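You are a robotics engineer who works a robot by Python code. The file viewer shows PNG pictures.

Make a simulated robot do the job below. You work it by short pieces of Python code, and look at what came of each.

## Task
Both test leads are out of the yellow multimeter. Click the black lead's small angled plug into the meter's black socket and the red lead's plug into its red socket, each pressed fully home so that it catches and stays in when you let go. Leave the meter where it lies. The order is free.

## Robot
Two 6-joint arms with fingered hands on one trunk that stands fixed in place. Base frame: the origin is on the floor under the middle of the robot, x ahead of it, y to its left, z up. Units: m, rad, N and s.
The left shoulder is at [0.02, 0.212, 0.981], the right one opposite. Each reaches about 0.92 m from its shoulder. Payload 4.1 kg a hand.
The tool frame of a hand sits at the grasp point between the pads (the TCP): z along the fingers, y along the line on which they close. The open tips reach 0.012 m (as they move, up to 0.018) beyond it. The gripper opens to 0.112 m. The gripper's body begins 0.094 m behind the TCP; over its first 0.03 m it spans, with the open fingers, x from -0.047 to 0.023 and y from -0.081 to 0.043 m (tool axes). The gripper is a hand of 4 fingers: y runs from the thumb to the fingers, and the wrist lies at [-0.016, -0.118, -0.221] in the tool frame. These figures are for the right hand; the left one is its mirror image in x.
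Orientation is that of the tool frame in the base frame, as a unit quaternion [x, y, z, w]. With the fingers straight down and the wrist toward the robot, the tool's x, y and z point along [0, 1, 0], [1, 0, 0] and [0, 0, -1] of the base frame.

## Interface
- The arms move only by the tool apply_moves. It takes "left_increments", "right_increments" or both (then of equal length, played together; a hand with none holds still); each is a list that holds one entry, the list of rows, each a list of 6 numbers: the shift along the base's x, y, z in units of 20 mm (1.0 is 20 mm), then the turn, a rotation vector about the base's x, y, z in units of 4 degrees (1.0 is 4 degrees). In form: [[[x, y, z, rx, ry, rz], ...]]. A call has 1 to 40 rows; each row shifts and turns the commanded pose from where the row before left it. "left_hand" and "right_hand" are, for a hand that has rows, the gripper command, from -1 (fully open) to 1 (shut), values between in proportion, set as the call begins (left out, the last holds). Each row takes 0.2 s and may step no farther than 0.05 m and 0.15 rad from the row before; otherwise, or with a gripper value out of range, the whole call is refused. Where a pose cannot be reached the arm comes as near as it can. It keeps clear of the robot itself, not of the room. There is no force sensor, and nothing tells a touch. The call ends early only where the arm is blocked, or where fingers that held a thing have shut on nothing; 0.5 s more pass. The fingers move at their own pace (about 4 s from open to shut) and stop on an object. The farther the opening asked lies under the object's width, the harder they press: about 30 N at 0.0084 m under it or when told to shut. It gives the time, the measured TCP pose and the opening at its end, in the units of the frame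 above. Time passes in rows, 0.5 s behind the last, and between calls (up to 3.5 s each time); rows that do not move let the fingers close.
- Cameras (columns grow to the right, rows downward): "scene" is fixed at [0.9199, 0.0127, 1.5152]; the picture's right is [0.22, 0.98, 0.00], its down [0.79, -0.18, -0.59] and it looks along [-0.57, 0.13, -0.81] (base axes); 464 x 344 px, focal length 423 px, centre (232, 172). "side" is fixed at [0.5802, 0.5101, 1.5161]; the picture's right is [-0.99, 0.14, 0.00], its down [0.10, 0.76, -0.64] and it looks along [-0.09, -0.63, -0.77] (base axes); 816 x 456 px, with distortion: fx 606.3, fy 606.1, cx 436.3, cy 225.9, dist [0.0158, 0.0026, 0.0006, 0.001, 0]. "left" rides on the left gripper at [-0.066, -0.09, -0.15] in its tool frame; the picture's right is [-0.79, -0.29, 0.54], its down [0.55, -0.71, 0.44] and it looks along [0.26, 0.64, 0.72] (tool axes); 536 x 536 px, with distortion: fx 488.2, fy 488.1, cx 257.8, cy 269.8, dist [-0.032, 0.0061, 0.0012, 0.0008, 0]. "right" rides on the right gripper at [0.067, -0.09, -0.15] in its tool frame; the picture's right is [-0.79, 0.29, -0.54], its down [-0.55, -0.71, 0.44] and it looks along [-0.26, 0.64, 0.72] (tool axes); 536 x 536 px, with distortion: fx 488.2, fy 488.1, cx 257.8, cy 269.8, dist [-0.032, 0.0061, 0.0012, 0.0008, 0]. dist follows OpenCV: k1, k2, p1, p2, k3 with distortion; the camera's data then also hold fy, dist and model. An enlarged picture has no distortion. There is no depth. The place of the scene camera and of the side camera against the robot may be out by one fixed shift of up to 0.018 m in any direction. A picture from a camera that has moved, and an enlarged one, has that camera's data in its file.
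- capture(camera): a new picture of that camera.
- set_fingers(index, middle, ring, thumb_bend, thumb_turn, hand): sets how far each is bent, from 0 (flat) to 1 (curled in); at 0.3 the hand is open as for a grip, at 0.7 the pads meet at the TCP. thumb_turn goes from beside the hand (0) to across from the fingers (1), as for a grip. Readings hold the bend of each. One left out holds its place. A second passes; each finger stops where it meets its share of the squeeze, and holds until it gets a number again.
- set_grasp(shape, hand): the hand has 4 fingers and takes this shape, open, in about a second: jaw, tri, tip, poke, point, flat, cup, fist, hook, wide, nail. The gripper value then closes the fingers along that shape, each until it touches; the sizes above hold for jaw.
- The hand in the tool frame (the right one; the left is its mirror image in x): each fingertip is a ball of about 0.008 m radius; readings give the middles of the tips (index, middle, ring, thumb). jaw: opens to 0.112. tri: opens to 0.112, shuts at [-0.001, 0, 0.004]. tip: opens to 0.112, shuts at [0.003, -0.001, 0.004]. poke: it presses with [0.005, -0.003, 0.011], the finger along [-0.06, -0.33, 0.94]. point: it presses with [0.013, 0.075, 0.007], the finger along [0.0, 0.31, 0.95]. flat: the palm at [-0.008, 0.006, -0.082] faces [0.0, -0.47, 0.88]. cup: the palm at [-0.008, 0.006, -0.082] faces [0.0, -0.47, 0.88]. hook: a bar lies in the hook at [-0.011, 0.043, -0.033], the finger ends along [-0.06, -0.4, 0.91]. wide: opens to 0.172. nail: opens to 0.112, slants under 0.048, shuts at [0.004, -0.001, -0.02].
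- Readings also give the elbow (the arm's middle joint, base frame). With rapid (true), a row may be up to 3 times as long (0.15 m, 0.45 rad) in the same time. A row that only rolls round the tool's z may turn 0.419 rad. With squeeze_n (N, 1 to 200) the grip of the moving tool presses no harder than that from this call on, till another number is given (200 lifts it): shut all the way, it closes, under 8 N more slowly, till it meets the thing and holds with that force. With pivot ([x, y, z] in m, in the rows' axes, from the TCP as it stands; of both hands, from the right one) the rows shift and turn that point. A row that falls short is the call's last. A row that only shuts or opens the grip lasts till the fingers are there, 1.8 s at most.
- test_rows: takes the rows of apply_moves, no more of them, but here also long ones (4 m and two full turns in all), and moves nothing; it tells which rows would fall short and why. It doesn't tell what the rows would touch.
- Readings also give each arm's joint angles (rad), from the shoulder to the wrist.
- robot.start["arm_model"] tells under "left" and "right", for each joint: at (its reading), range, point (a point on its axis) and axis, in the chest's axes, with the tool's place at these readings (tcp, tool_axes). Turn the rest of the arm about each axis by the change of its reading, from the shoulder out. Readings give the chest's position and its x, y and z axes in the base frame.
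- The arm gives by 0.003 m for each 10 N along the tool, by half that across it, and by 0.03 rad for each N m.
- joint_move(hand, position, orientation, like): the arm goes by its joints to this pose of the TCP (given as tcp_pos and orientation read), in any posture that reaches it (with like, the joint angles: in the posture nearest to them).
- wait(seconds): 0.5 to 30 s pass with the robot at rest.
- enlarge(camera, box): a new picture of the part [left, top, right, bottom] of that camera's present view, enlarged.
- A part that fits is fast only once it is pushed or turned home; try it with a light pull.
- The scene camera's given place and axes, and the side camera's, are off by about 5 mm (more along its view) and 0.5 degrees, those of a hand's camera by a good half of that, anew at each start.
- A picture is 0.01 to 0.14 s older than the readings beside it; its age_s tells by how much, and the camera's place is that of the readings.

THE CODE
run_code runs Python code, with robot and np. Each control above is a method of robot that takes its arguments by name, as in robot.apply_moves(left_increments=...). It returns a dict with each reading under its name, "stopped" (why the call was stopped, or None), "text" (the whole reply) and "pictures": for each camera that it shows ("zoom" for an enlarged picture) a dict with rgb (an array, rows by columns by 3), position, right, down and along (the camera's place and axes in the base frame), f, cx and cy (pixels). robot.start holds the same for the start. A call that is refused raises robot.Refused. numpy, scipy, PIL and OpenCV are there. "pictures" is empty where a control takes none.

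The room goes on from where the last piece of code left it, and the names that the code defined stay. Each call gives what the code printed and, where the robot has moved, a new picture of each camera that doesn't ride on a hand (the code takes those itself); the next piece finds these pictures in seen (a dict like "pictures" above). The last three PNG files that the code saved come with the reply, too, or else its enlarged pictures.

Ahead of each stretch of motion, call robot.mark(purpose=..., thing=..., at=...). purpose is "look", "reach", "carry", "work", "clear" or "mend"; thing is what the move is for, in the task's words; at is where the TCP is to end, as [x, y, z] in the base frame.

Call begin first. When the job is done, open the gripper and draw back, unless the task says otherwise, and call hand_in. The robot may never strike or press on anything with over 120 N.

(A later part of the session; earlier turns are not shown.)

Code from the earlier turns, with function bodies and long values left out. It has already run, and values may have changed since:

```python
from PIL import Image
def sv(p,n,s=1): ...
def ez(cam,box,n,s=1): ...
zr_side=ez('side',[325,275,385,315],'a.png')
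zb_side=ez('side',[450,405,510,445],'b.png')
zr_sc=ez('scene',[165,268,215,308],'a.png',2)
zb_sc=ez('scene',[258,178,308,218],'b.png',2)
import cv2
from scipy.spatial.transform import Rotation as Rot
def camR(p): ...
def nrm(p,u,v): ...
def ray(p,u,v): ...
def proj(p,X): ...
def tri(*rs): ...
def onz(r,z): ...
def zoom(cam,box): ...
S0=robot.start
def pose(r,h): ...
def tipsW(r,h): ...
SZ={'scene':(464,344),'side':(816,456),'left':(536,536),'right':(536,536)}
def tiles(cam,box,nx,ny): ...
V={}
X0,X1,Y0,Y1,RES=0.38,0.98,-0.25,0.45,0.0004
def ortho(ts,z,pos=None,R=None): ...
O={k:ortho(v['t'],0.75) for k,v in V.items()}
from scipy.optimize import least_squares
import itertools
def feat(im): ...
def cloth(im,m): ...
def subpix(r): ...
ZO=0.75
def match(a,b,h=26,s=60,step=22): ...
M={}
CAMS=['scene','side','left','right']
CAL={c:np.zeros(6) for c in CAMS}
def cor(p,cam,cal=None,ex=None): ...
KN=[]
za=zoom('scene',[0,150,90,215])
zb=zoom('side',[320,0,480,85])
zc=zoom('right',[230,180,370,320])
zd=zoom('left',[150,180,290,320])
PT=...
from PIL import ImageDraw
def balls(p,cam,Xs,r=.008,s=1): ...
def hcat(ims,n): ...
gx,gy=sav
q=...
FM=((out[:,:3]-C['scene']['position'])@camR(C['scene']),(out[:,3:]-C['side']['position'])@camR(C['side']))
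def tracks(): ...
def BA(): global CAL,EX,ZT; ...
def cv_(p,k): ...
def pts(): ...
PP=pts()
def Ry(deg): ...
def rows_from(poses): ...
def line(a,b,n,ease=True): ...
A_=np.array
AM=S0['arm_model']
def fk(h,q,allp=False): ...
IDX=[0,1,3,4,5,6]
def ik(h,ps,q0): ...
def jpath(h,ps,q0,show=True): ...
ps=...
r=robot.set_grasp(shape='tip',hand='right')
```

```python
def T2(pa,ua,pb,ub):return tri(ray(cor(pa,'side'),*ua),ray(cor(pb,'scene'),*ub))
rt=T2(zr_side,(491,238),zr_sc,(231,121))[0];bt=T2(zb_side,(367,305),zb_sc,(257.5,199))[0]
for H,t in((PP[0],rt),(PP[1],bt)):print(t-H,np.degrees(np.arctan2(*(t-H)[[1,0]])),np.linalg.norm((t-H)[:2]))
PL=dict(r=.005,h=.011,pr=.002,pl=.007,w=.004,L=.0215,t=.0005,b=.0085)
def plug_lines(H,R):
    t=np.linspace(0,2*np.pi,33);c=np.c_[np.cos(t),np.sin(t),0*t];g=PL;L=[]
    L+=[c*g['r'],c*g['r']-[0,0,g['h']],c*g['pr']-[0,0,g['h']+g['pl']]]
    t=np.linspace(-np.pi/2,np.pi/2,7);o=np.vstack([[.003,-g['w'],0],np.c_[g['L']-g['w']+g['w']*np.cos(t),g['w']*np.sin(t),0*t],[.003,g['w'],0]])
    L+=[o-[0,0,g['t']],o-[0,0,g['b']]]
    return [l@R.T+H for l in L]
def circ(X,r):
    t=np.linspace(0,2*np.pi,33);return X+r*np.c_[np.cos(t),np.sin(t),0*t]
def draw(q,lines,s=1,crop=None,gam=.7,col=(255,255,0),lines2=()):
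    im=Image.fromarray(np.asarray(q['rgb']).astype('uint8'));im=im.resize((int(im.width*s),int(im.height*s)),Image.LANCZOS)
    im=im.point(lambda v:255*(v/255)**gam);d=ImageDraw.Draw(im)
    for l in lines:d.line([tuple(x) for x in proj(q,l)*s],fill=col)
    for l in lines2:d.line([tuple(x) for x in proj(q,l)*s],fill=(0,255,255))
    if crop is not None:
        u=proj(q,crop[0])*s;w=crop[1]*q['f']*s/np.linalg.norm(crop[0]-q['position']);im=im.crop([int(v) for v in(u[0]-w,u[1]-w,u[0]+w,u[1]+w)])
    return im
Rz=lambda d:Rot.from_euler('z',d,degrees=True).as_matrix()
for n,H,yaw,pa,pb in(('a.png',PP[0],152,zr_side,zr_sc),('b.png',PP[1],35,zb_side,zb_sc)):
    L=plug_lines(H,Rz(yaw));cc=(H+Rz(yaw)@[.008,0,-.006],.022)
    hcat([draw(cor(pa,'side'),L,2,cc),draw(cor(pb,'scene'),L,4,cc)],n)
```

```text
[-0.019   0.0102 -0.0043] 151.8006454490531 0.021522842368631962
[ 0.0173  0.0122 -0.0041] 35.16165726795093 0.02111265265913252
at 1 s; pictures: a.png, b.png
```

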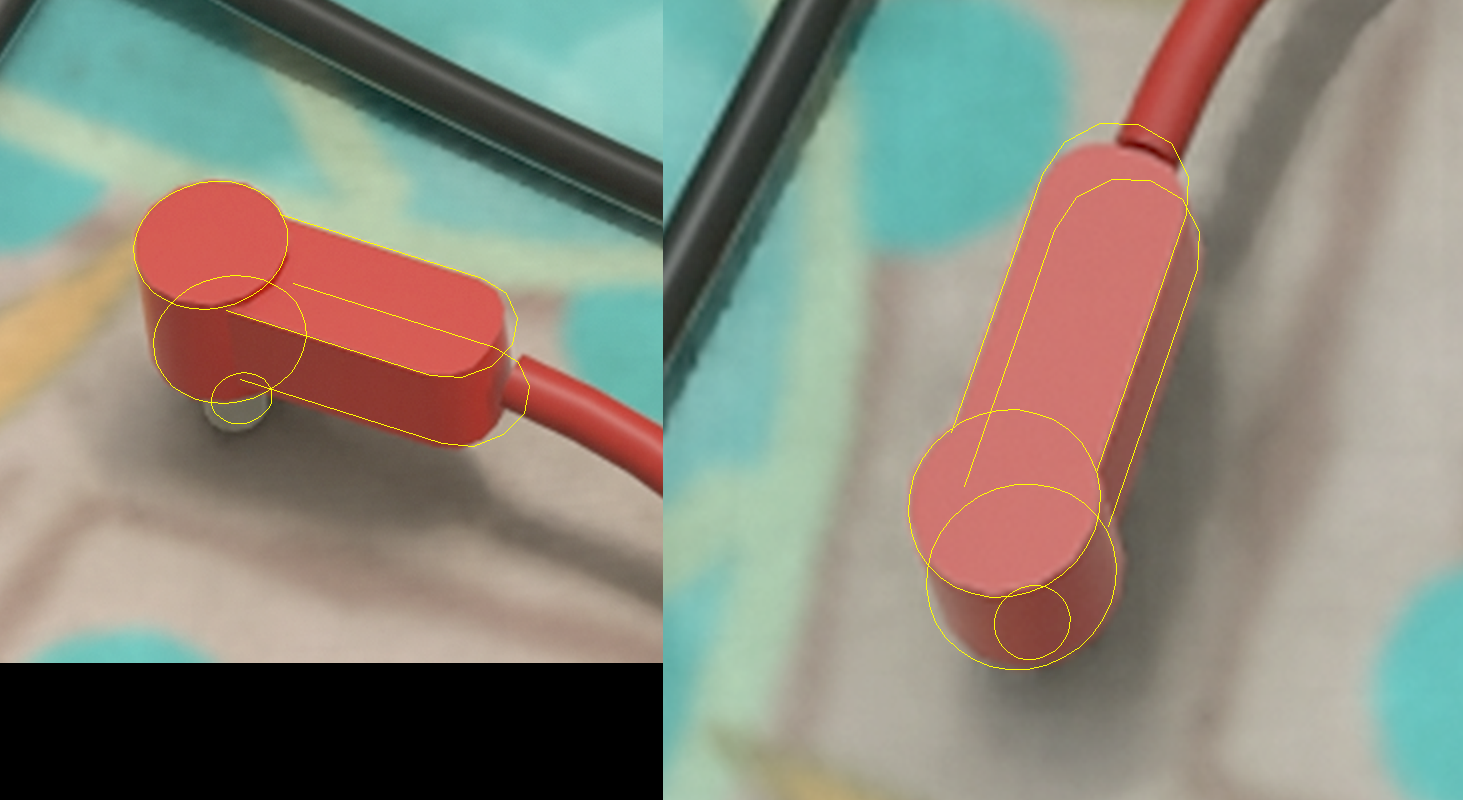

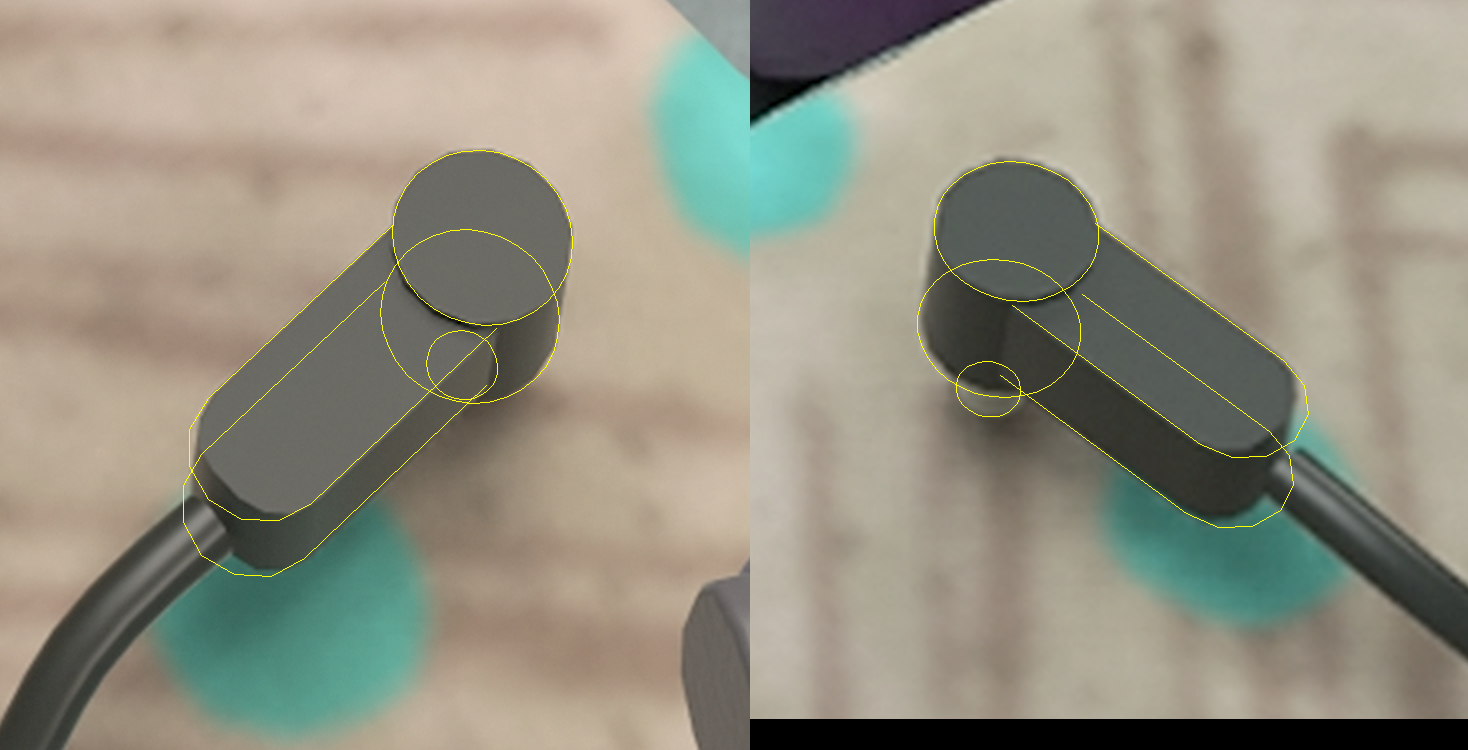

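```python
PL.update(h=.0105,pl=.0075,L=.0207)
def Rg(az,e,lean,pitch=0):
    y=A_(e,float);y/=np.linalg.norm(y);x=np.cross(y,[0,0,1]);x/=np.linalg.norm(x);z=np.cross(x,y)
    l=np.radians(lean);z2=z*np.cos(l)-x*np.sin(l);x2=np.cross(y,z2)
    return Ry(az)@Rot.from_euler('x',pitch,degrees=True).as_matrix()@A_([x2,y,z2])
eR=A_([.0075,.024,.001]);eL=eR*[-1,1,1]
for lean in(0,12,20):
    print('lean',lean)
    ps=line(pose(S0,'right'),(A_([.634,-.009,.77]),Rg(62,eR,lean)),4,0)
    for s in np.linspace(0,1,10):
        ps.append((A_([.634,-.009,.83])*(1-s)+s*A_([.563,.11,.82]),Rg(62-137*s,eR,lean)))
    jpath('right',ps,S0['right_joint angles'])
```

```text
lean 0
[ 0.5307 -0.1519  1.0676] 12 [-0.42  0.26  1.81 -0.69  0.65  0.57] 0.0 
[ 0.5565 -0.1162  0.9932] 20 [-0.36  0.4   1.89 -0.77  0.41  0.56] 0.0 
[ 0.5823 -0.0805  0.9188] 28 [-0.31  0.57  1.9  -0.92  0.2   0.59] 0.0 
[ 0.6082 -0.0447  0.8444] 36 [-0.28  0.77  1.8  -0.86  0.07  0.39] 0.0007 
[ 0.634 -0.009  0.77 ] 45 [-0.19  0.98  1.68 -1.42 -0.07  0.77] 0.0 
[ 0.634 -0.009  0.83 ] 45 [-0.11  0.91  1.52 -2.7  -0.25  1.99] 0.0 
[0.6261 0.0042 0.8289] 29 [-0.23  0.87  1.75 -2.08  0.11  1.67] 0.0 
[0.6182 0.0174 0.8278] 14 [-0.33  0.88  1.81 -2.02  0.34  1.91] 0.0 
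[0.6103 0.0307 0.8267] -1 [-0.44  0.91  1.81 -1.81  0.55  2.03] 0.0 
[0.6024 0.0439 0.8256] -16 [-0.55  0.97  1.75 -1.57  0.75  2.11] 0.0 
[0.5946 0.0571 0.8244] -31 [-0.64  1.06  1.61 -1.32  0.94  2.17] 0.0 
[0.5867 0.0703 0.8233] -47 [-0.71  1.16  1.4  -1.1   1.14  2.22] 0.0 
[0.5788 0.0836 0.8222] -62 [-0.75  1.3   1.1  -0.93  1.38  2.27] 0.0 
[0.5709 0.0968 0.8211] -77 [-0.76  1.52  0.61 -0.8   1.7   2.27] 0.0 
[0.563 0.11  0.82 ] -92 [-0.77  1.62  0.36 -0.72  1.89  2.41] 0.0229 
lean 12
[ 0.5307 -0.1519  1.0676] 12 [-0.42  0.26  1.81 -0.69  0.65  0.57] 0.0 
[ 0.5565 -0.1162  0.9932] 20 [-0.36  0.42  1.82 -0.59  0.45  0.4 ] 0.0 
[ 0.5823 -0.0805  0.9188] 28 [-0.32  0.61  1.7  -0.3   0.36  0.03] 0.0 
[ 0.6082 -0.0447  0.8444] 36 [-0.28  0.84  1.46  0.07  0.41 -0.43] 0.0 
[ 0.634 -0.009  0.77 ] 45 [-0.23  1.1   1.15  0.28  0.56 -0.74] 0.0 
[ 0.634 -0.009  0.83 ] 45 [-0.27  1.01  1.14  0.23  0.65 -0.65] 0.0 
[0.6261 0.0042 0.8289] 29 [-0.34  0.93  1.41 -0.05  0.33 -0.14] 0.0 
[0.6182 0.0174 0.8278] 14 [-0.26  0.87  1.77 -1.9   0.13  1.85] 0.0 
[0.6103 0.0307 0.8267] -1 [-0.34  0.88  1.83 -1.95  0.34  2.2 ] 0.0 
[0.6024 0.0439 0.8256] -16 [-0.45  0.91  1.84 -1.78  0.55  2.36] 0.0 
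[0.5946 0.0571 0.8244] -32 [-0.56  0.96  1.78 -1.54  0.74  2.46] 0.0 
[0.5867 0.0703 0.8233] -47 [-0.66  1.04  1.65 -1.3   0.92  2.53] 0.0 
[0.5788 0.0836 0.8222] -62 [-0.73  1.14  1.45 -1.07  1.12  2.59] 0.0 
[0.5709 0.0968 0.8211] -77 [-0.77  1.27  1.17 -0.89  1.35  2.65] 0.0 
[0.563 0.11  0.82 ] -92 [-0.8   1.46  0.75 -0.75  1.64  2.69] 0.0 
lean 20
[ 0.5307 -0.1519  1.0676] 12 [-0.42  0.26  1.81 -0.69  0.65  0.57] 0.0 
[ 0.5565 -0.1162  0.9932] 20 [-0.35  0.43  1.77 -0.48  0.49  0.32] 0.0 
[ 0.5823 -0.0805  0.9188] 28 [-0.3   0.64  1.6  -0.13  0.46 -0.11] 0.0 
[ 0.6082 -0.0447  0.8444] 36 [-0.24  0.88  1.34  0.18  0.57 -0.5 ] 0.0 
[ 0.634 -0.009  0.77 ] 45 [-0.2   1.17  0.96  0.33  0.78 -0.7 ] 0.0 
[ 0.634 -0.009  0.83 ] 45 [-0.23  1.09  0.94  0.29  0.87 -0.63] 0.0 
[0.6261 0.0042 0.8289] 30 [-0.29  0.98  1.25  0.2   0.52 -0.33] 0.0 
[0.6182 0.0174 0.8278] 14 [-0.35  0.9   1.59 -0.39  0.16  0.5 ] 0.0 
[0.6103 0.0307 0.8267] -1 [-0.26  0.87  1.82 -2.16  0.2   2.41] 0.0 
[0.6024 0.0439 0.8256] -16 [-0.37  0.88  1.88 -2.01  0.43  2.59] 0.0 
[0.5946 0.0571 0.8244] -31 [-0.49  0.92  1.88 -1.78  0.62  2.71] 0.0 
[0.5867 0.0703 0.8233] -46 [-0.61  0.98  1.8  -1.51  0.8   2.79] 0.0 
[0.5788 0.0836 0.8222] -62 [-0.71  1.07  1.64 -1.24  0.98  2.84] 0.0 
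[0.5709 0.0968 0.8211] -77 [-0.78  1.19  1.4  -1.01  1.19  2.88] 0.0 
[0.563 0.11  0.82 ] -92 [-0.81  1.33  1.08 -0.83  1.43  2.93] 0.0
at 1 s; pictures: none, as the robot has not moved
```

```python
CMD={h:pose(S0,h) for h in('left','right')};LAST=r
def rep(r,h):
    p,R=pose(r,h);T=tipsW(r,h)
    print('t',r['time_s'],'stop',r['stopped'],'tcp',p,'err mm',(p-CMD[h][0])*1e3,'rot deg',np.degrees(Rot.from_matrix(R@CMD[h][1].T).as_rotvec()).round(2))
    print(' width',r[h+'_grip_width'],'bend',r[h+'_bend'],'idx',r[h+'_fingertips'][0],'thumb',r[h+'_fingertips'][3],'q',r[h+'_joint angles'])
    e=T[0]-T[3];print(' mid',(T[0]+T[3])/2,'az',np.degrees(np.arctan2(e[1],e[0])).round(1),'dz',e[2].round(4),'dist',np.linalg.norm(e).round(4))
def go(h,ps,g=None,test=True,**kw):
    global LAST
    rows=rows_from(ps);a={h+'_increments':[rows]}
    if test:
        t=robot.test_rows(**a)['text']
        if 'short' in t:print(t);raise RuntimeError('rows fall short')
    if g is not None:a[h+'_hand']=float(g)
    LAST=robot.apply_moves(**a,**kw);CMD[h]=ps[-1];rep(LAST,h);return LAST
gv=lambda w:1-2*w/.112
Gr=PP[0]+Rz(152)@[.006,0,-.0042]
R=Rg(62,eR,12);mid=A_([.0038,-.0005,.0038])
tgt=(Gr+[0,0,.035]-R@mid,R)
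robot.mark(purpose='reach',thing="red lead's plug",at=(Gr-R@mid).tolist())
r1=go('right',line(CMD['right'],tgt,16),gv(.022))
p=robot.capture(camera='right')['pictures']['right'];sv(p,'a.png',2)
def zat(cam,X,w=None):
    p=robot.capture(camera=cam)['pictures'][cam];u=proj(cor(p,cam),X);W,H=SZ[cam]
    k=w or 6;a,b=W/k/2,H/k/2;u=np.clip(u,[a,b],[W-a,H-b]);return zoom(cam,[u[0]-a,u[1]-b,u[0]+a,u[1]+b])
zr1=zat('right',Gr+[0,0,.01],3.5);sv(zr1,'b.png',2)
```

```text
t 4.5 stop None tcp [ 0.6357 -0.0115  0.8057] err mm [-0.1059 -0.9841  1.0145] rot deg [-0.26  0.08  0.07]
 width 0.0221 bend [0.63, 0.91, 0.94, 0.62, 1.0] idx [0.0075, 0.0177, 0.0043] thumb [-0.0005, -0.0196, 0.003] q [-0.253, 1.045, 0.0, 1.136, 0.237, 0.621, -0.677]
 mid [ 0.632  -0.0092  0.8029] az 56.9 dz -0.0007 dist 0.0382
at 4 s; pictures: scene, side, a.png, b.png
```

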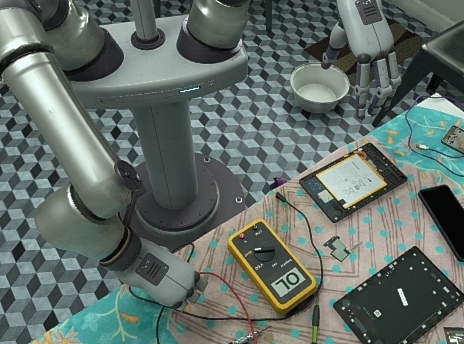

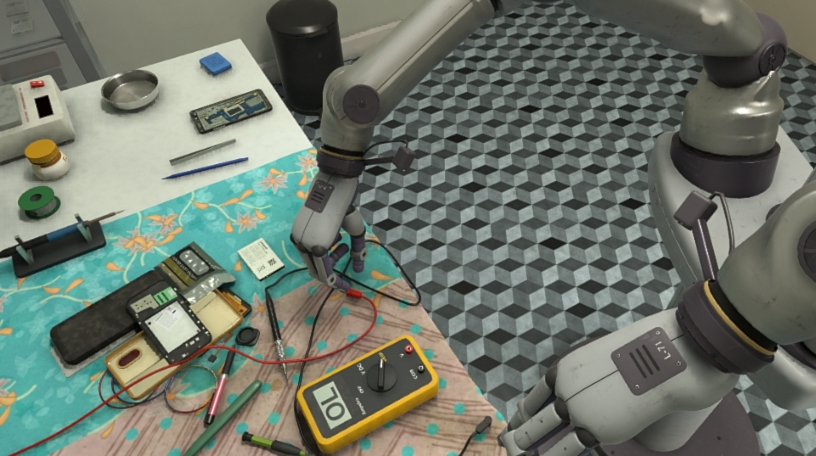

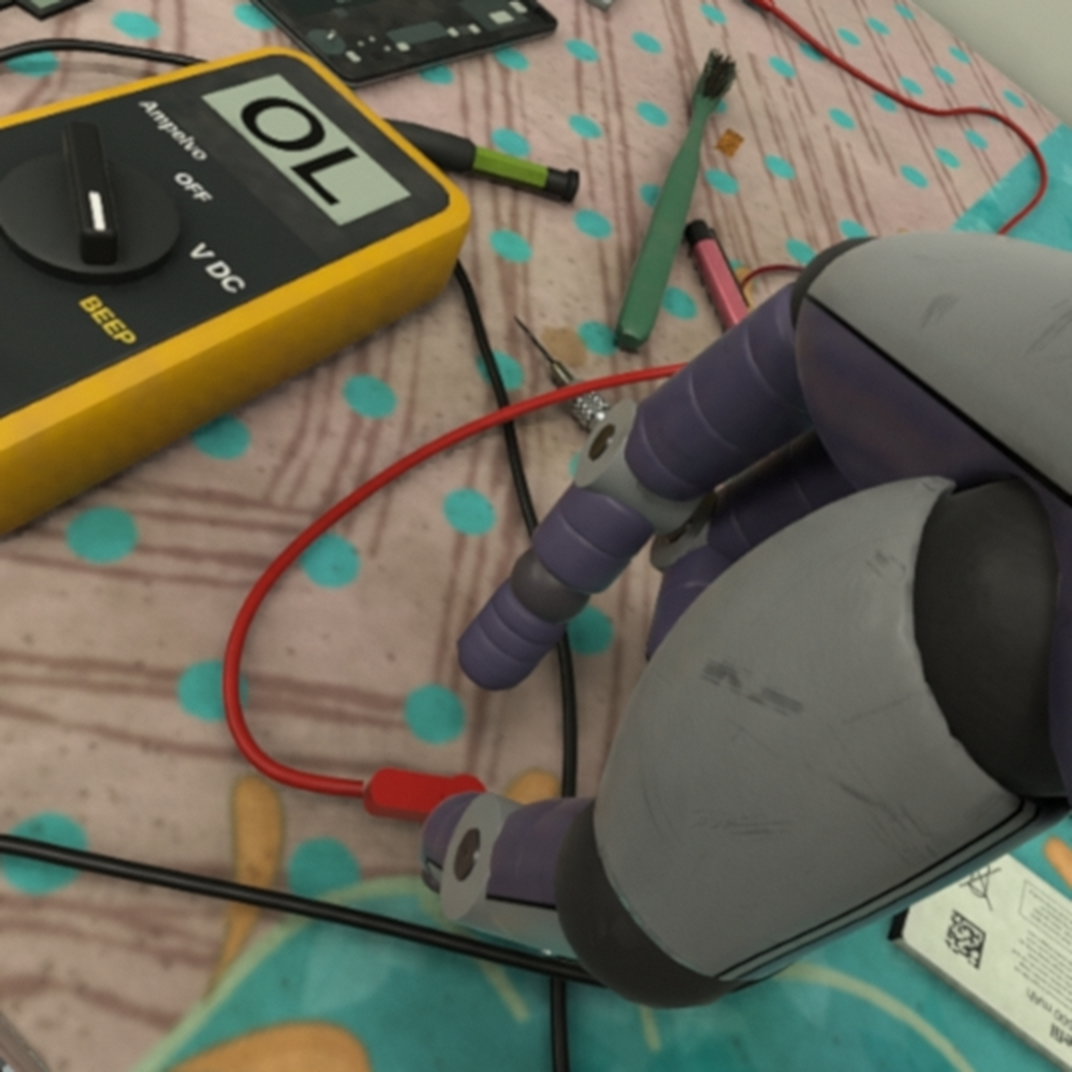

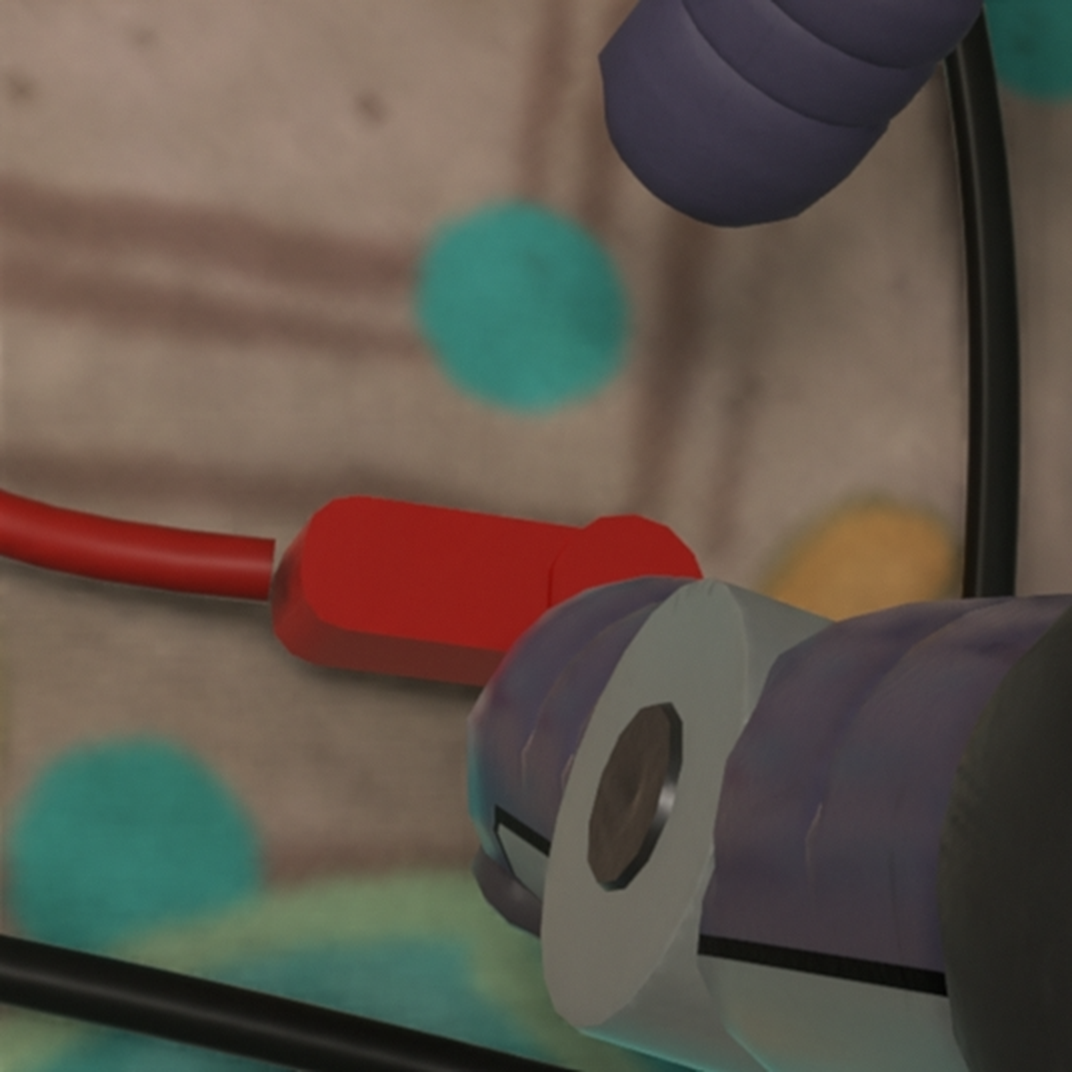

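```python
def now(h):
    r=robot.capture(camera=h);rep(r,h);return r
r1=now('right')
V['R1']=dict(cam='right',t=tiles('right',[0,0,536,536],2,2))
def cloth(im,m):
    hsv=cv2.cvtColor(cv2.GaussianBlur(im,(0,0),1),cv2.COLOR_RGB2HSV)
    bad=(hsv[...,2]<65)|((hsv[...,1]>175)&((hsv[...,0]<35)|(hsv[...,0]>165)))|~m|((hsv[...,0]>110)&(hsv[...,0]<150)&(hsv[...,1]>40))
    bad|=gx<(0.552-0.42*gy+0.004)
    for poly in ([[405,185],[535,140],[620,370],[490,430]],[[635,55],[875,-20],[875,180],[690,230]],[[125,470],[225,430],[265,500],[330,490],[480,690],[440,750],[100,750]],[[635,240],[760,240],[760,330],[635,330]],[[610,400],[875,300],[875,750],[640,750]],[[440,480],[480,470],[660,670],[620,700]],[[370,520],[540,540],[540,590],[370,560]],[[360,430],[490,415],[490,465],[360,480]]):
        t=np.zeros(m.shape,np.uint8);cv2.fillPoly(t,[np.array(poly)*2],1);bad|=t>0
    return ~bad
ZO=.7533;FE={}
def prep(k,h=22):
    c=cv_(V[k]['t'][0],k);V[k]['oc']=c;O[k]=ortho(V[k]['t'],ZO,c['position'],camR(c))
    FE[k]=(feat(O[k][0]),cv2.erode(cloth(*O[k]).astype('uint8'),np.ones((2*h+5,2*h+5),np.uint8)))
def match(a,b,h=22,s=16,step=20):
    (A,ma),(B,mb)=FE[a],FE[b];out=[]
    for i in range(h+s,A.shape[0]-h-s-1,step):
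        for j in range(h+s,A.shape[1]-h-s-1,step):
            if not ma[i,j] or not mb[i,j]:continue
            q=subpix(cv2.matchTemplate(B[i-h-s:i+h+s+1,j-h-s:j+h+s+1],A[i-h:i+h+1,j-h:j+h+1],cv2.TM_CCOEFF_NORMED))
            if q is None or q[1]<0.9:continue
            ii,jj=q[0]-s+[i,j];out.append([X0+i*RES,Y0+j*RES,ZO,X0+ii*RES,Y0+jj*RES,ZO])
    out=np.array(out).reshape(-1,6);pa,pb=V[a]['oc'],V[b]['oc']
    return (out[:,:3]-pa['position'])@camR(pa),(out[:,3:]-pb['position'])@camR(pb),out
for k in V:prep(k)
M={(a,b):match(a,b) for a,b in itertools.combinations(V,2)}
print({k:len(v[2]) for k,v in M.items()})
BA();PP=pts()
q=cv_(zr1,'R1')
draw(q,plug_lines(PP[0],Rz(152)),2).save('a.png')
T=tipsW(r1,'right')
hcat([balls(zr1,'right',T[[0,3]]),balls(zat('side',T[[0,3]].mean(0)),'side',T[[0,3]])],'b.png')
```

```text
Traceback (most recent call last):
  File "code18", line 3, in <module>
    r1=now('right')
  File "code18", line 2, in now
    r=robot.capture(camera=h);rep(r,h);return r
                              ~~~^^^^^
  File "code17", line 3, in rep
    p,R=pose(r,h);T=tipsW(r,h)
        ~~~~^^^^^
  File "code6", line 7, in pose
    return np.array(r[h+'_tcp_pos']),Rot.from_quat(r[h+'_orientation']).as_matrix()
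                    ~^^^^^^^^^^^^^^
KeyError: 'right_tcp_pos'
at 4 s; pictures: none, as the robot has not moved
```

```python
print(robot.capture(camera='right')['text']); print(LAST['pictures'].keys())
MNT={'left':[],'right':[]}
def addmnt(r,h):
    if h in r['pictures']:
        p,R=pose(r,h);c=r['pictures'][h];MNT[h].append(((p-c['position'])@camR(c),camR(c).T@R))
addmnt(S0,'left');addmnt(S0,'right');addmnt(LAST,'right')
print([m[0] for m in MNT['right']],MNT['left'][0][0])
def toolof(c,h):
    t=np.mean([m[0] for m in MNT[h]],0);R=Rot.from_matrix([m[1] for m in MNT[h]]).mean().as_matrix()
    return c['position']+camR(c)@t,camR(c)@R
def now(h):
    c=robot.capture(camera=h)['pictures'][h];p,R=toolof(c,h);r=dict(LAST);r[h+'_tcp_pos']=p;r[h+'_orientation']=Rot.from_matrix(R).as_quat();rep(r,h);return r
r1=now('right')
V['R1']=dict(cam='right',t=tiles('right',[0,0,536,536],2,2))
def cloth(im,m):
    hsv=cv2.cvtColor(cv2.GaussianBlur(im,(0,0),1),cv2.COLOR_RGB2HSV)
    bad=(hsv[...,2]<65)|((hsv[...,1]>175)&((hsv[...,0]<35)|(hsv[...,0]>165)))|~m|((hsv[...,0]>110)&(hsv[...,0]<150)&(hsv[...,1]>40))
    bad|=gx<(0.552-0.42*gy+0.004)
    for poly in ([[405,185],[535,140],[620,370],[490,430]],[[635,55],[875,-20],[875,180],[690,230]],[[125,470],[225,430],[265,500],[330,490],[480,690],[440,750],[100,750]],[[635,240],[760,240],[760,330],[635,330]],[[610,400],[875,300],[875,750],[640,750]],[[440,480],[480,470],[660,670],[620,700]],[[370,520],[540,540],[540,590],[370,560]],[[360,430],[490,415],[490,465],[360,480]]):
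        t=np.zeros(m.shape,np.uint8);cv2.fillPoly(t,[np.array(poly)*2],1);bad|=t>0
    return ~bad
ZO=.7533;FE={}
def prep(k,h=22):
    c=cv_(V[k]['t'][0],k);V[k]['oc']=c;O[k]=ortho(V[k]['t'],ZO,c['position'],camR(c))
    FE[k]=(feat(O[k][0]),cv2.erode(cloth(*O[k]).astype('uint8'),np.ones((2*h+5,2*h+5),np.uint8)))
def match(a,b,h=22,s=16,step=20):
    (A,ma),(B,mb)=FE[a],FE[b];out=[]
    for i in range(h+s,A.shape[0]-h-s-1,step):
        for j in range(h+s,A.shape[1]-h-s-1,step):
            if not ma[i,j] or not mb[i,j]:continue
            q=subpix(cv2.matchTemplate(B[i-h-s:i+h+s+1,j-h-s:j+h+s+1],A[i-h:i+h+1,j-h:j+h+1],cv2.TM_CCOEFF_NORMED))
            if q is None or q[1]<0.9:continue
            ii,jj=q[0]-s+[i,j];out.append([X0+i*RES,Y0+j*RES,ZO,X0+ii*RES,Y0+jj*RES,ZO])
    out=np.array(out).reshape(-1,6);pa,pb=V[a]['oc'],V[b]['oc']
    return (out[:,:3]-pa['position'])@camR(pa),(out[:,3:]-pb['position'])@camR(pb),out
for k in V:prep(k)
M={(a,b):match(a,b) for a,b in itertools.combinations(V,2)}
print({k:len(v[2]) for k,v in M.items()})
BA();PP=pts()
q=cv_(zr1,'R1')
draw(q,plug_lines(PP[0],Rz(152)),2).save('a.png')
T=tipsW(r1,'right')
hcat([balls(zr1,'right',T[[0,3]]),balls(zat('side',T[[0,3]].mean(0)),'side',T[[0,3]])],'b.png')
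```

```text
taken
dict_keys([])
[array([-0.0032,  0.039 ,  0.1839])] [0.0019 0.0395 0.1828]
t 4.5 stop None tcp [ 0.6356 -0.0102  0.8034] err mm [-0.245   0.3188 -1.2379] rot deg [-0.23 -0.01 -0.09]
 width 0.0221 bend [0.63, 0.91, 0.94, 0.62, 1.0] idx [0.0075, 0.0177, 0.0043] thumb [-0.0005, -0.0196, 0.003] q [-0.253, 1.045, 0.0, 1.136, 0.237, 0.621, -0.677]
 mid [ 0.6319 -0.0079  0.8006] az 56.7 dz -0.0006 dist 0.0382
{('scene', 'side'): 115, ('scene', 'L0'): 66, ('scene', 'R0'): 73, ('scene', 'R1'): 38, ('side', 'L0'): 30, ('side', 'R0'): 354, ('side', 'R1'): 37, ('L0', 'R0'): 26, ('L0', 'R1'): 32, ('R0', 'R1'): 16}
scene [-0.0062  0.0004  0.0028 -0.0054  0.0067 -0.0044] [0.0018 0.0014 0.0022 0.0009 0.0016 0.0018]
side [ 0.0019 -0.002   0.0051  0.0052 -0.0029  0.0002] [0.0015 0.0012 0.0019 0.0007 0.0016 0.0017]
left [-0.0036 -0.0003  0.0011  0.0018 -0.0021  0.0035] [0.0013 0.0011 0.0012 0.0017 0.0017 0.0019]
right [-0.      0.0011  0.0058 -0.0028 -0.0059 -0.0004] [0.0012 0.0012 0.0012 0.0014 0.0015 0.0018]
shift [-0.0024 -0.0048 -0.0023] table 0.7514110258804101 0.001380629503119516 prior chi2 25.882777782242876 69
{'L0': array([-0.0001, -0.    ,  0.    ,  0.0002, -0.0002,  0.0003]), 'R0': array([ 0.    ,  0.0003,  0.0003, -0.0002,  0.0003,  0.0006]), 'R1': array([-0.    , -0.0003, -0.0002, -0.    , -0.0008, -0.0007])}
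n 656 ray mm [0.0246 0.0858] dz [-0.0004 -0.      0.001 ] floor [-0. -0.] [0.0001 0.0001]
(array([ 0.6394, -0.0103,  0.7692]), [0.0002, 0.0002])
(array([0.4733, 0.2103, 0.7692]), [0.0001, 0.0001])
(array([0.5621, 0.1105, 0.7938]), [0.0, 0.0])
(array([0.5496, 0.1401, 0.7938]), [0.0, 0.0])
at 4 s; pictures: a.png, b.png
```

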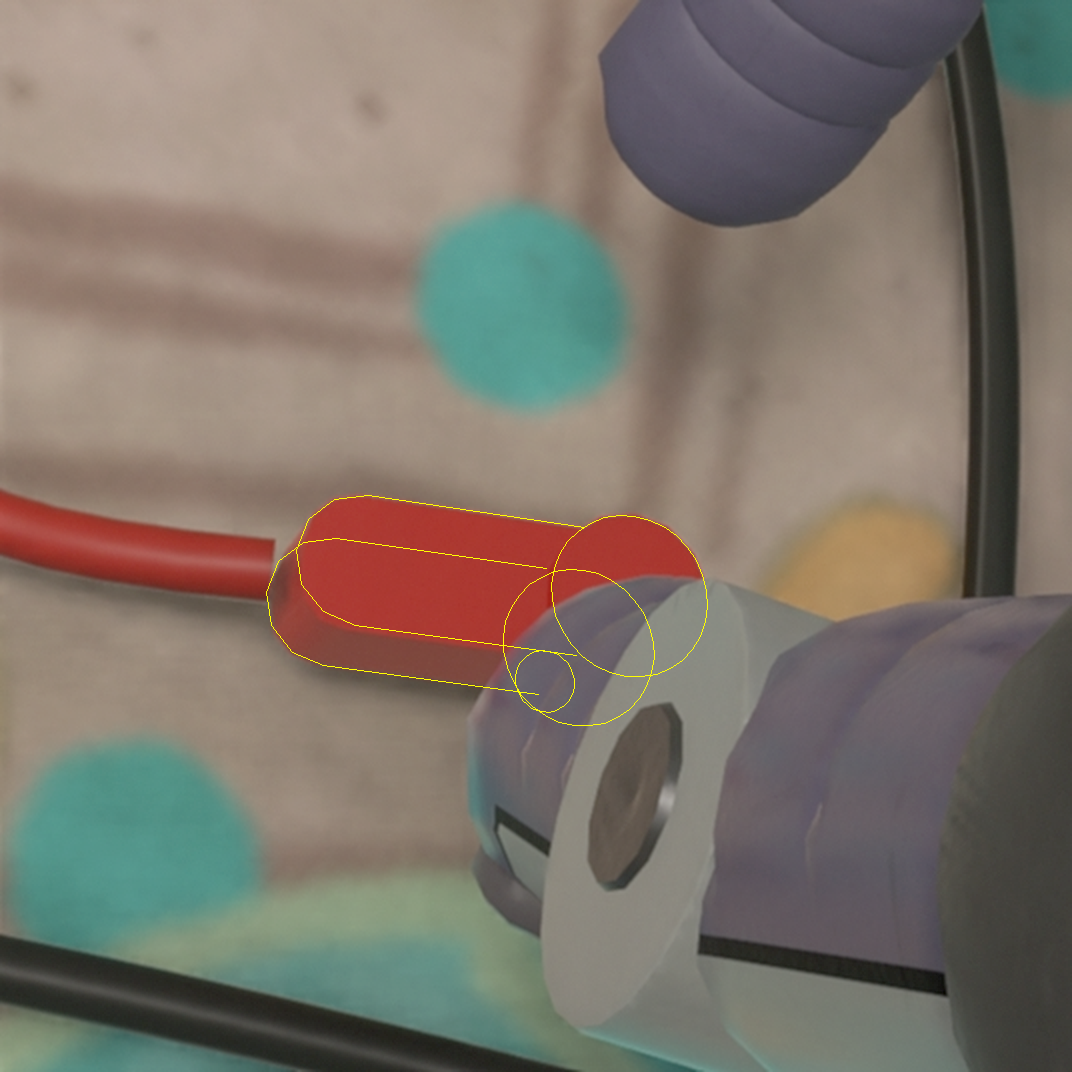

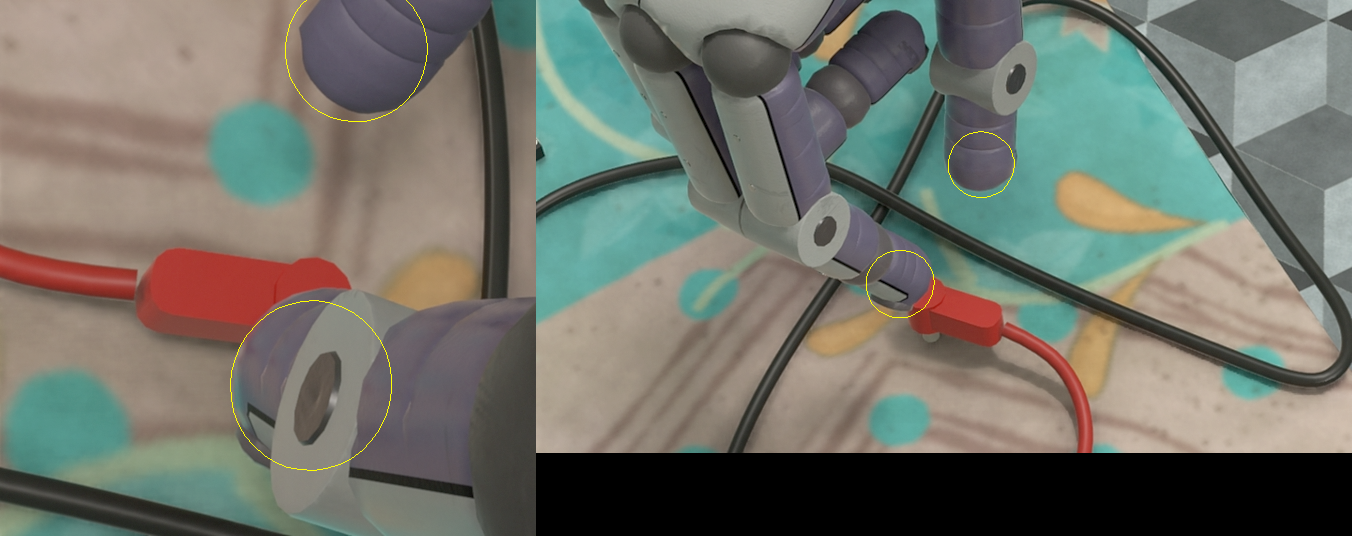

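```python
eR=A_([.0075,.0225,.0013]);eL=eR*[-1,1,1];midR=A_([.0033,-.0008,.0037])
Gr=PP[0]+Rz(152)@[.0058,0,-.0042]
R=Rg(62,eR,12)
tgt=(Gr-R@midR-A_([-.0002,.0002,-.0009]),R)
robot.mark(purpose='reach',thing="red lead's plug",at=tgt[0].tolist())
go('right',line(CMD['right'],tgt,6),gv(.016))
r2=now('right');T=tipsW(r2,'right');print('want',Gr)
def ball_l(q,X,r=.008):
    v=X-q['position'];v/=np.linalg.norm(v);e1=np.cross(v,[0.3,0.2,1]);e1/=np.linalg.norm(e1);e2=np.cross(v,e1)
    t=np.linspace(0,2*np.pi,40);return X+r*(np.outer(np.cos(t),e1)+np.outer(np.sin(t),e2))
zr2=zat('right',Gr,3.5);zs2=zat('side',Gr,10)
q=cor(zr2,'right');draw(q,plug_lines(PP[0],Rz(152)),2,lines2=[ball_l(q,T[0]),ball_l(q,T[3])]).save('a.png')
q=cor(zs2,'side');draw(q,plug_lines(PP[0],Rz(152)),1.5,lines2=[ball_l(q,T[0]),ball_l(q,T[3])]).save('b.png')
```

```text
t 6.2 stop None tcp [ 0.6372 -0.0115  0.7685] err mm [-0.6218 -1.4147 -0.2495] rot deg [0.14 0.2  0.3 ]
 width 0.0159 bend [0.65, 0.91, 0.94, 0.65, 1.0] idx [0.0069, 0.0147, 0.0036] thumb [0.0021, -0.0175, 0.0032] q [-0.227, 1.1, 0.0, 1.141, 0.298, 0.557, -0.744]
 mid [ 0.6326 -0.0088  0.7662] az 52.1 dz 0.0001 dist 0.0326
t 6.2 stop None tcp [ 0.6367 -0.0095  0.7686] err mm [-1.0781  0.544  -0.1174] rot deg [ 0.19 -0.01  0.2 ]
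 width 0.0159 bend [0.65, 0.91, 0.94, 0.65, 1.0] idx [0.0069, 0.0147, 0.0036] thumb [0.0021, -0.0175, 0.0032] q [-0.227, 1.1, 0.0, 1.141, 0.298, 0.557, -0.744]
 mid [ 0.6322 -0.0068  0.7663] az 52.0 dz 0.0002 dist 0.0326
want [ 0.6343 -0.0075  0.765 ]
at 6 s; pictures: scene, side, a.png, b.png
```

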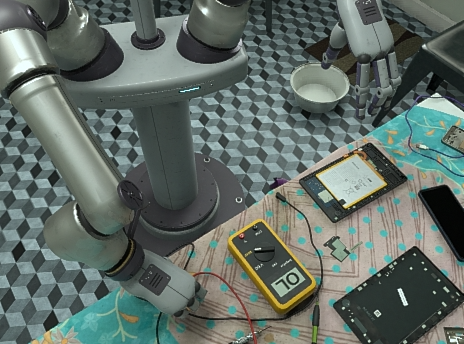

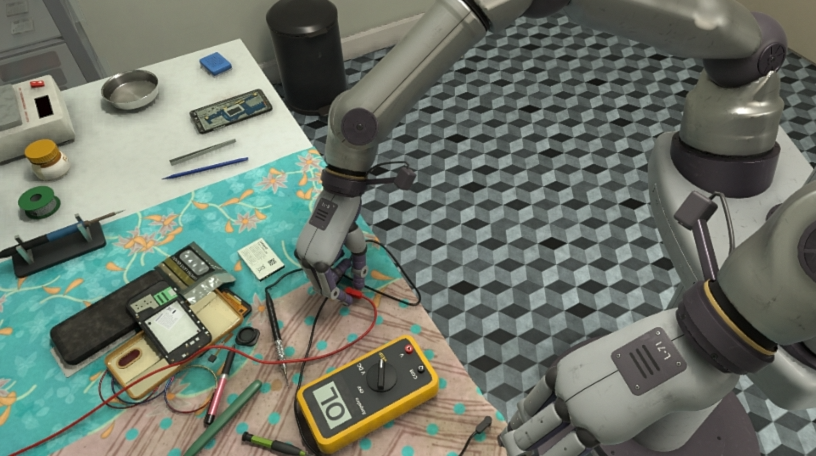

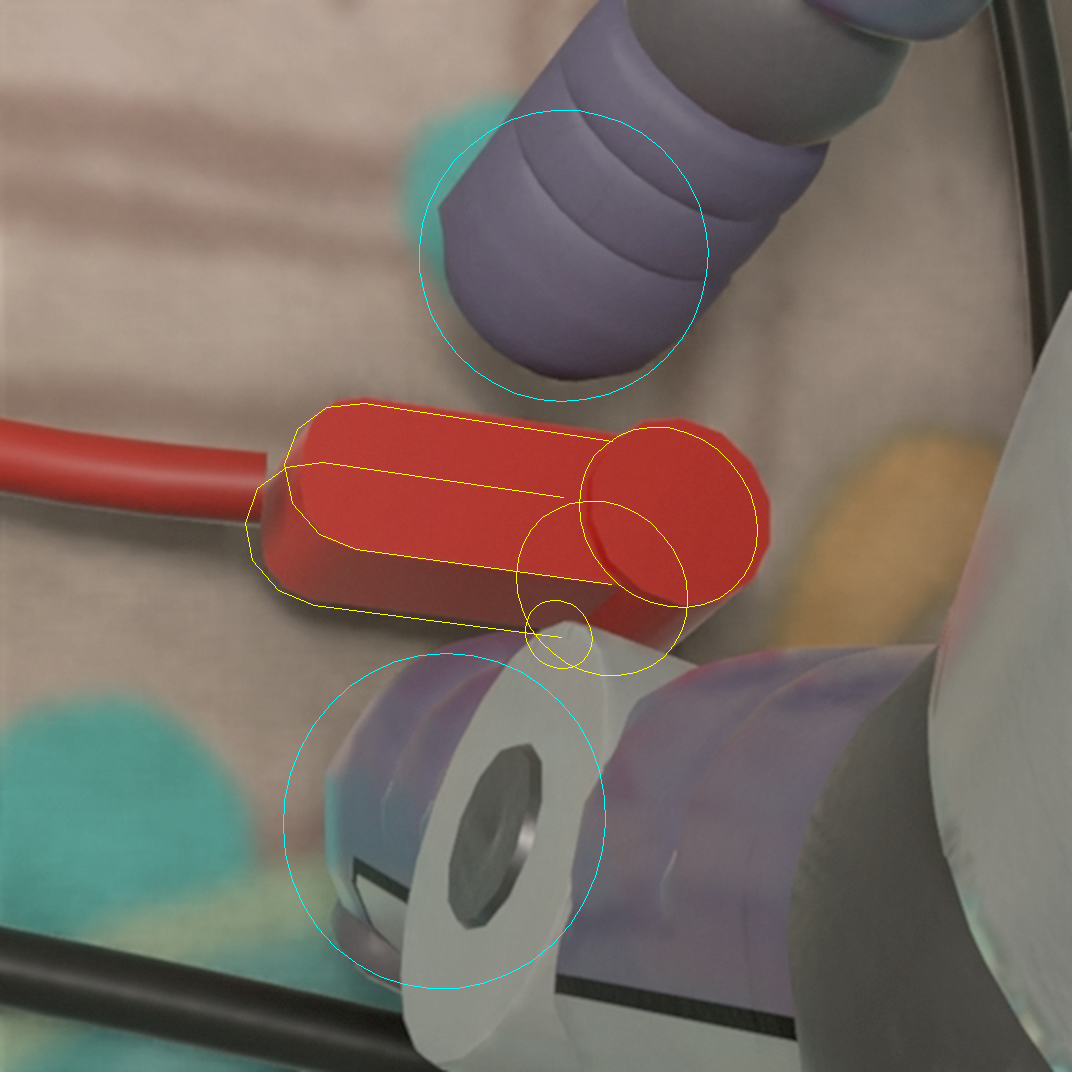

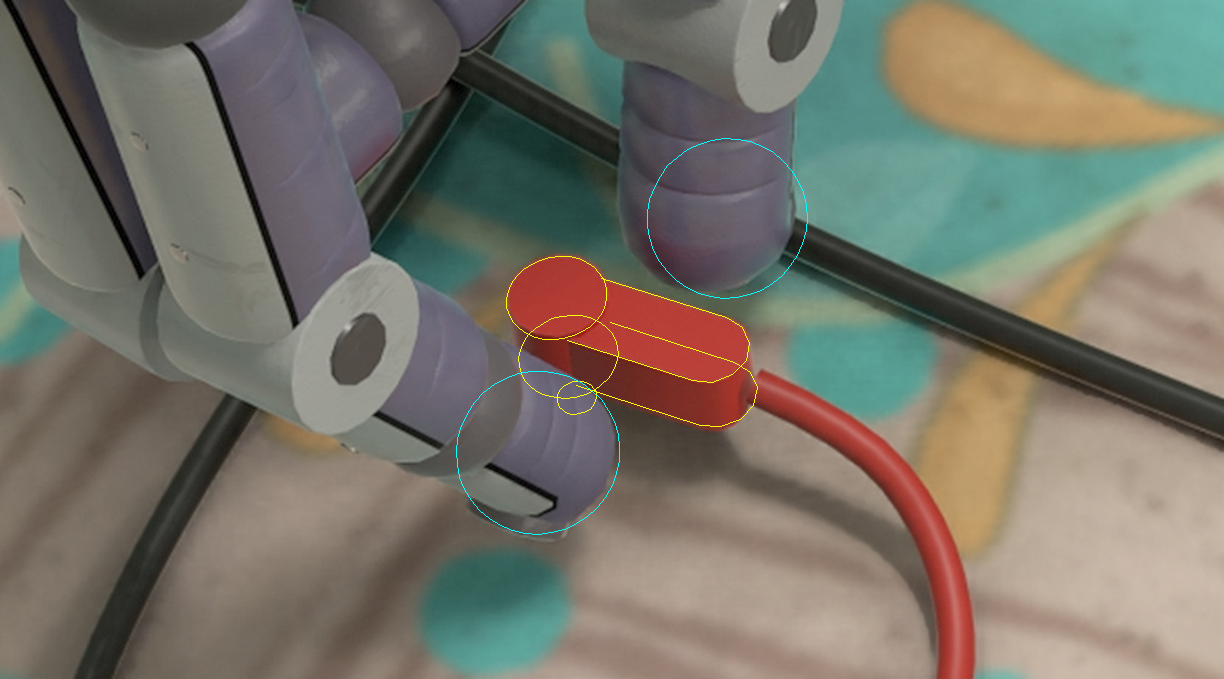

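```python
import inspect
src=None
def addview(k,cam,against=None):
    V[k]=dict(cam=cam,t=tiles(cam,[0,0,536,536],2,2));prep(k)
    for a in V:
        if a!=k:M[a,k]=match(a,k)
    print({a:len(M[a,k][2]) for a in V if a!=k})
BA.__code__=BA.__code__.replace(co_consts=tuple(c.replace(co_consts=tuple({.0004:.0007,.0012:.002}.get(v,v) if isinstance(v,float) else v for v in c.co_consts)) if inspect.iscode(c) and c.co_name=='parts' else c for c in BA.__code__.co_consts))
addview('R2','right')
PT.append([('side',zs2,358/1.5,348/1.5)]);PT.pop()
PT.append([('side',zs2,792/1.5,27/1.5),('R2',zr2,494/2,836/2)])
PT.append([('side',zs2,556.5/1.5,297/1.5),('R2',zr2,681/2,507/2)])
BA();PP=pts()
def tool(k):return toolof(cor(V[k]['t'][0],V[k]['cam'],{V[k]['cam']:np.zeros(6)},EX[k]),V[k]['cam'])
p,R=tool('R2');print('tool err',(p-CMD['right'][0])*1e3)
print('nominal mid in plug frame',Rz(152).T@(p+R@midR-PP[0]))
ti=tri(ray(cv_(zs2,'side'),538/1.5,452/1.5),ray(cv_(zr2,'R2'),575/2,256/2))
tt=tri(ray(cv_(zs2,'side'),707/1.5,217/1.5),ray(cv_(zr2,'R2'),475/2,800/2))
print(ti,tt);print(Rz(152).T@(ti[0]-PP[0]),Rz(152).T@(tt[0]-PP[0]),'tool',R.T@(ti[0]-p),R.T@(tt[0]-p))
```

```text
{'scene': 32, 'side': 38, 'L0': 36, 'R0': 22, 'R1': 58}
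scene [-0.007   0.      0.0039 -0.0057  0.0067 -0.0045] [0.0018 0.0015 0.0023 0.0009 0.0016 0.0019]
side [ 0.002  -0.0029  0.0065  0.0048 -0.0028  0.0002] [0.0016 0.0014 0.0021 0.0007 0.0016 0.0018]
left [-0.0025 -0.0004  0.0009  0.0017 -0.0018  0.0029] [0.0014 0.0013 0.0015 0.0021 0.0021 0.0022]
right [-0.0002  0.0017  0.006  -0.0029 -0.0058 -0.0002] [0.0013 0.0013 0.0014 0.0015 0.0016 0.0019]
shift [-0.0028 -0.0056 -0.0025] table 0.7517396678257344 0.0014177634956235394 prior chi2 27.913064806774038 87
{'L0': array([-0.0003, -0.0001,  0.    ,  0.0004, -0.0005,  0.0007]), 'R0': array([0.0003, 0.0004, 0.0004, 0.0002, 0.0001, 0.0007]), 'R1': array([ 0.0001, -0.0004, -0.0009,  0.    , -0.0009, -0.0011]), 'R2': array([-0.0004,  0.0002,  0.0008, -0.0009, -0.0007,  0.0004])}
n 725 ray mm [0.0234 0.0811] dz [-0.0004 -0.      0.0009] floor [-0.  0.] [0.0001 0.0001]
(array([ 0.639 , -0.0108,  0.7695]), [0.0002, 0.0002])
(array([0.4731, 0.2094, 0.7695]), [0.0001, 0.0001])
(array([0.5618, 0.1098, 0.7942]), [0.0, 0.0])
(array([0.5494, 0.1393, 0.7941]), [0.0, 0.0])
(array([ 0.6127, -0.0254,  0.7906]), [0.0, 0.0])
(array([ 0.6389, -0.0107,  0.7698]), [0.0, 0.0])
tool err [-1.1511  0.7454 -1.1231]
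nominal mid in plug frame [ 0.0068 -0.0007 -0.0047]
(array([0.6418, 0.0051, 0.7664]), [0.0, 0.0]) (array([ 0.6233, -0.02  ,  0.7669]), [0.0005, 0.0005])
[ 0.0049 -0.0154 -0.0031] [ 0.0095  0.0155 -0.0026] tool [0.0065 0.0137 0.0026] [ 0.0012 -0.017   0.0012]
at 6 s; pictures: 098_zoom.png, 099_zoom.png, 100_zoom.png
```

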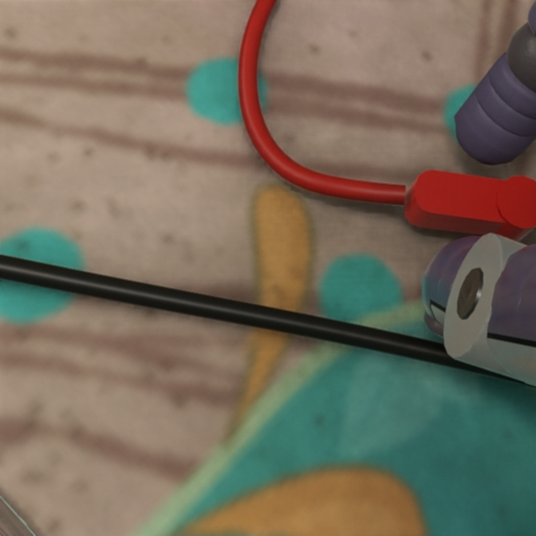

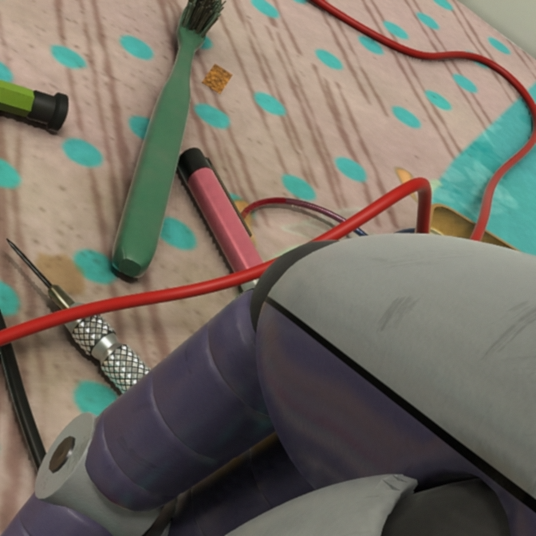

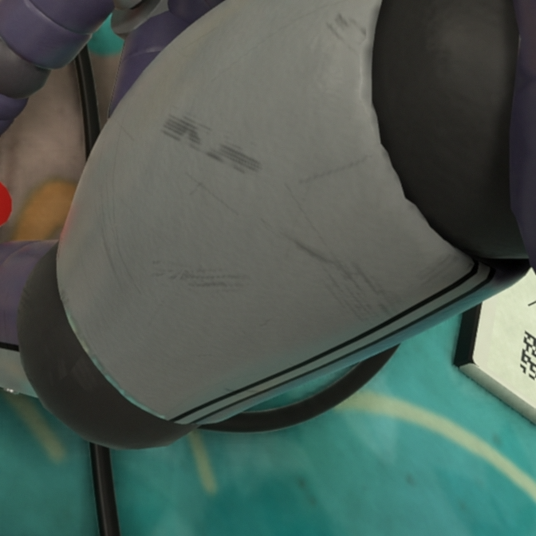

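```python
def about(ps,pt,w,d=(0,0,0)):
    Q=Rot.from_rotvec(np.radians(w)).as_matrix();return (pt+Q@(ps[0]-pt)+A_(d),Q@ps[1])
tgt=about(CMD['right'],CMD['right'][0]+CMD['right'][1]@midR,[0,0,2.5],Rz(152)@[-.0007,.0002,-.0005])
go('right',line(CMD['right'],tgt,1),test=False)
go('right',[tgt]*3,1,test=False,squeeze_n=30)
r3=now('right')
zr3=zat('right',Gr,3.5);zs3=zat('side',Gr,10)
draw(cv_(dict(zr3),'R2'),plug_lines(PP[0],Rz(152)),2).save('a.png')
draw(cor(zs3,'side'),plug_lines(PP[0],Rz(152)),1.5).save('b.png')
```

```text
t 6.9 stop None tcp [ 0.6387 -0.0102  0.7684] err mm [0.255  0.2413 0.1505] rot deg [ 0.2   0.09 -0.05]
 width 0.016 bend [0.65, 0.91, 0.94, 0.65, 1.0] idx [0.0069, 0.0147, 0.0036] thumb [-0.0003, -0.0166, 0.0028] q [-0.222, 1.114, 0.0, 1.103, 0.309, 0.602, -0.784]
 mid [ 0.6352 -0.0082  0.766 ] az 58.7 dz 0.0004 dist 0.0321
t 8.6 stop None tcp [ 0.6387 -0.0102  0.7684] err mm [0.255  0.2413 0.1505] rot deg [ 0.2   0.09 -0.05]
 width 0.0023 bend [0.71, 0.92, 1.0, 0.69, 1.0] idx [0.0073, 0.0052, 0.0039] thumb [-0.0005, -0.0087, 0.0036] q [-0.22, 1.114, 0.0, 1.103, 0.309, 0.602, -0.784]
 mid [ 0.6345 -0.0086  0.7655] az 74.7 dz 0.0012 dist 0.0159
t 8.6 stop None tcp [ 0.6386 -0.0099  0.7671] err mm [ 0.153   0.4914 -1.1589] rot deg [ 0.22 -0.03 -0.19]
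 width 0.0023 bend [0.71, 0.92, 1.0, 0.69, 1.0] idx [0.0073, 0.0052, 0.0039] thumb [-0.0005, -0.0087, 0.0036] q [-0.22, 1.114, 0.0, 1.103, 0.309, 0.602, -0.784]
 mid [ 0.6344 -0.0083  0.7642] az 74.5 dz 0.0012 dist 0.0159
at 9 s; pictures: scene, side, a.png, b.png
```

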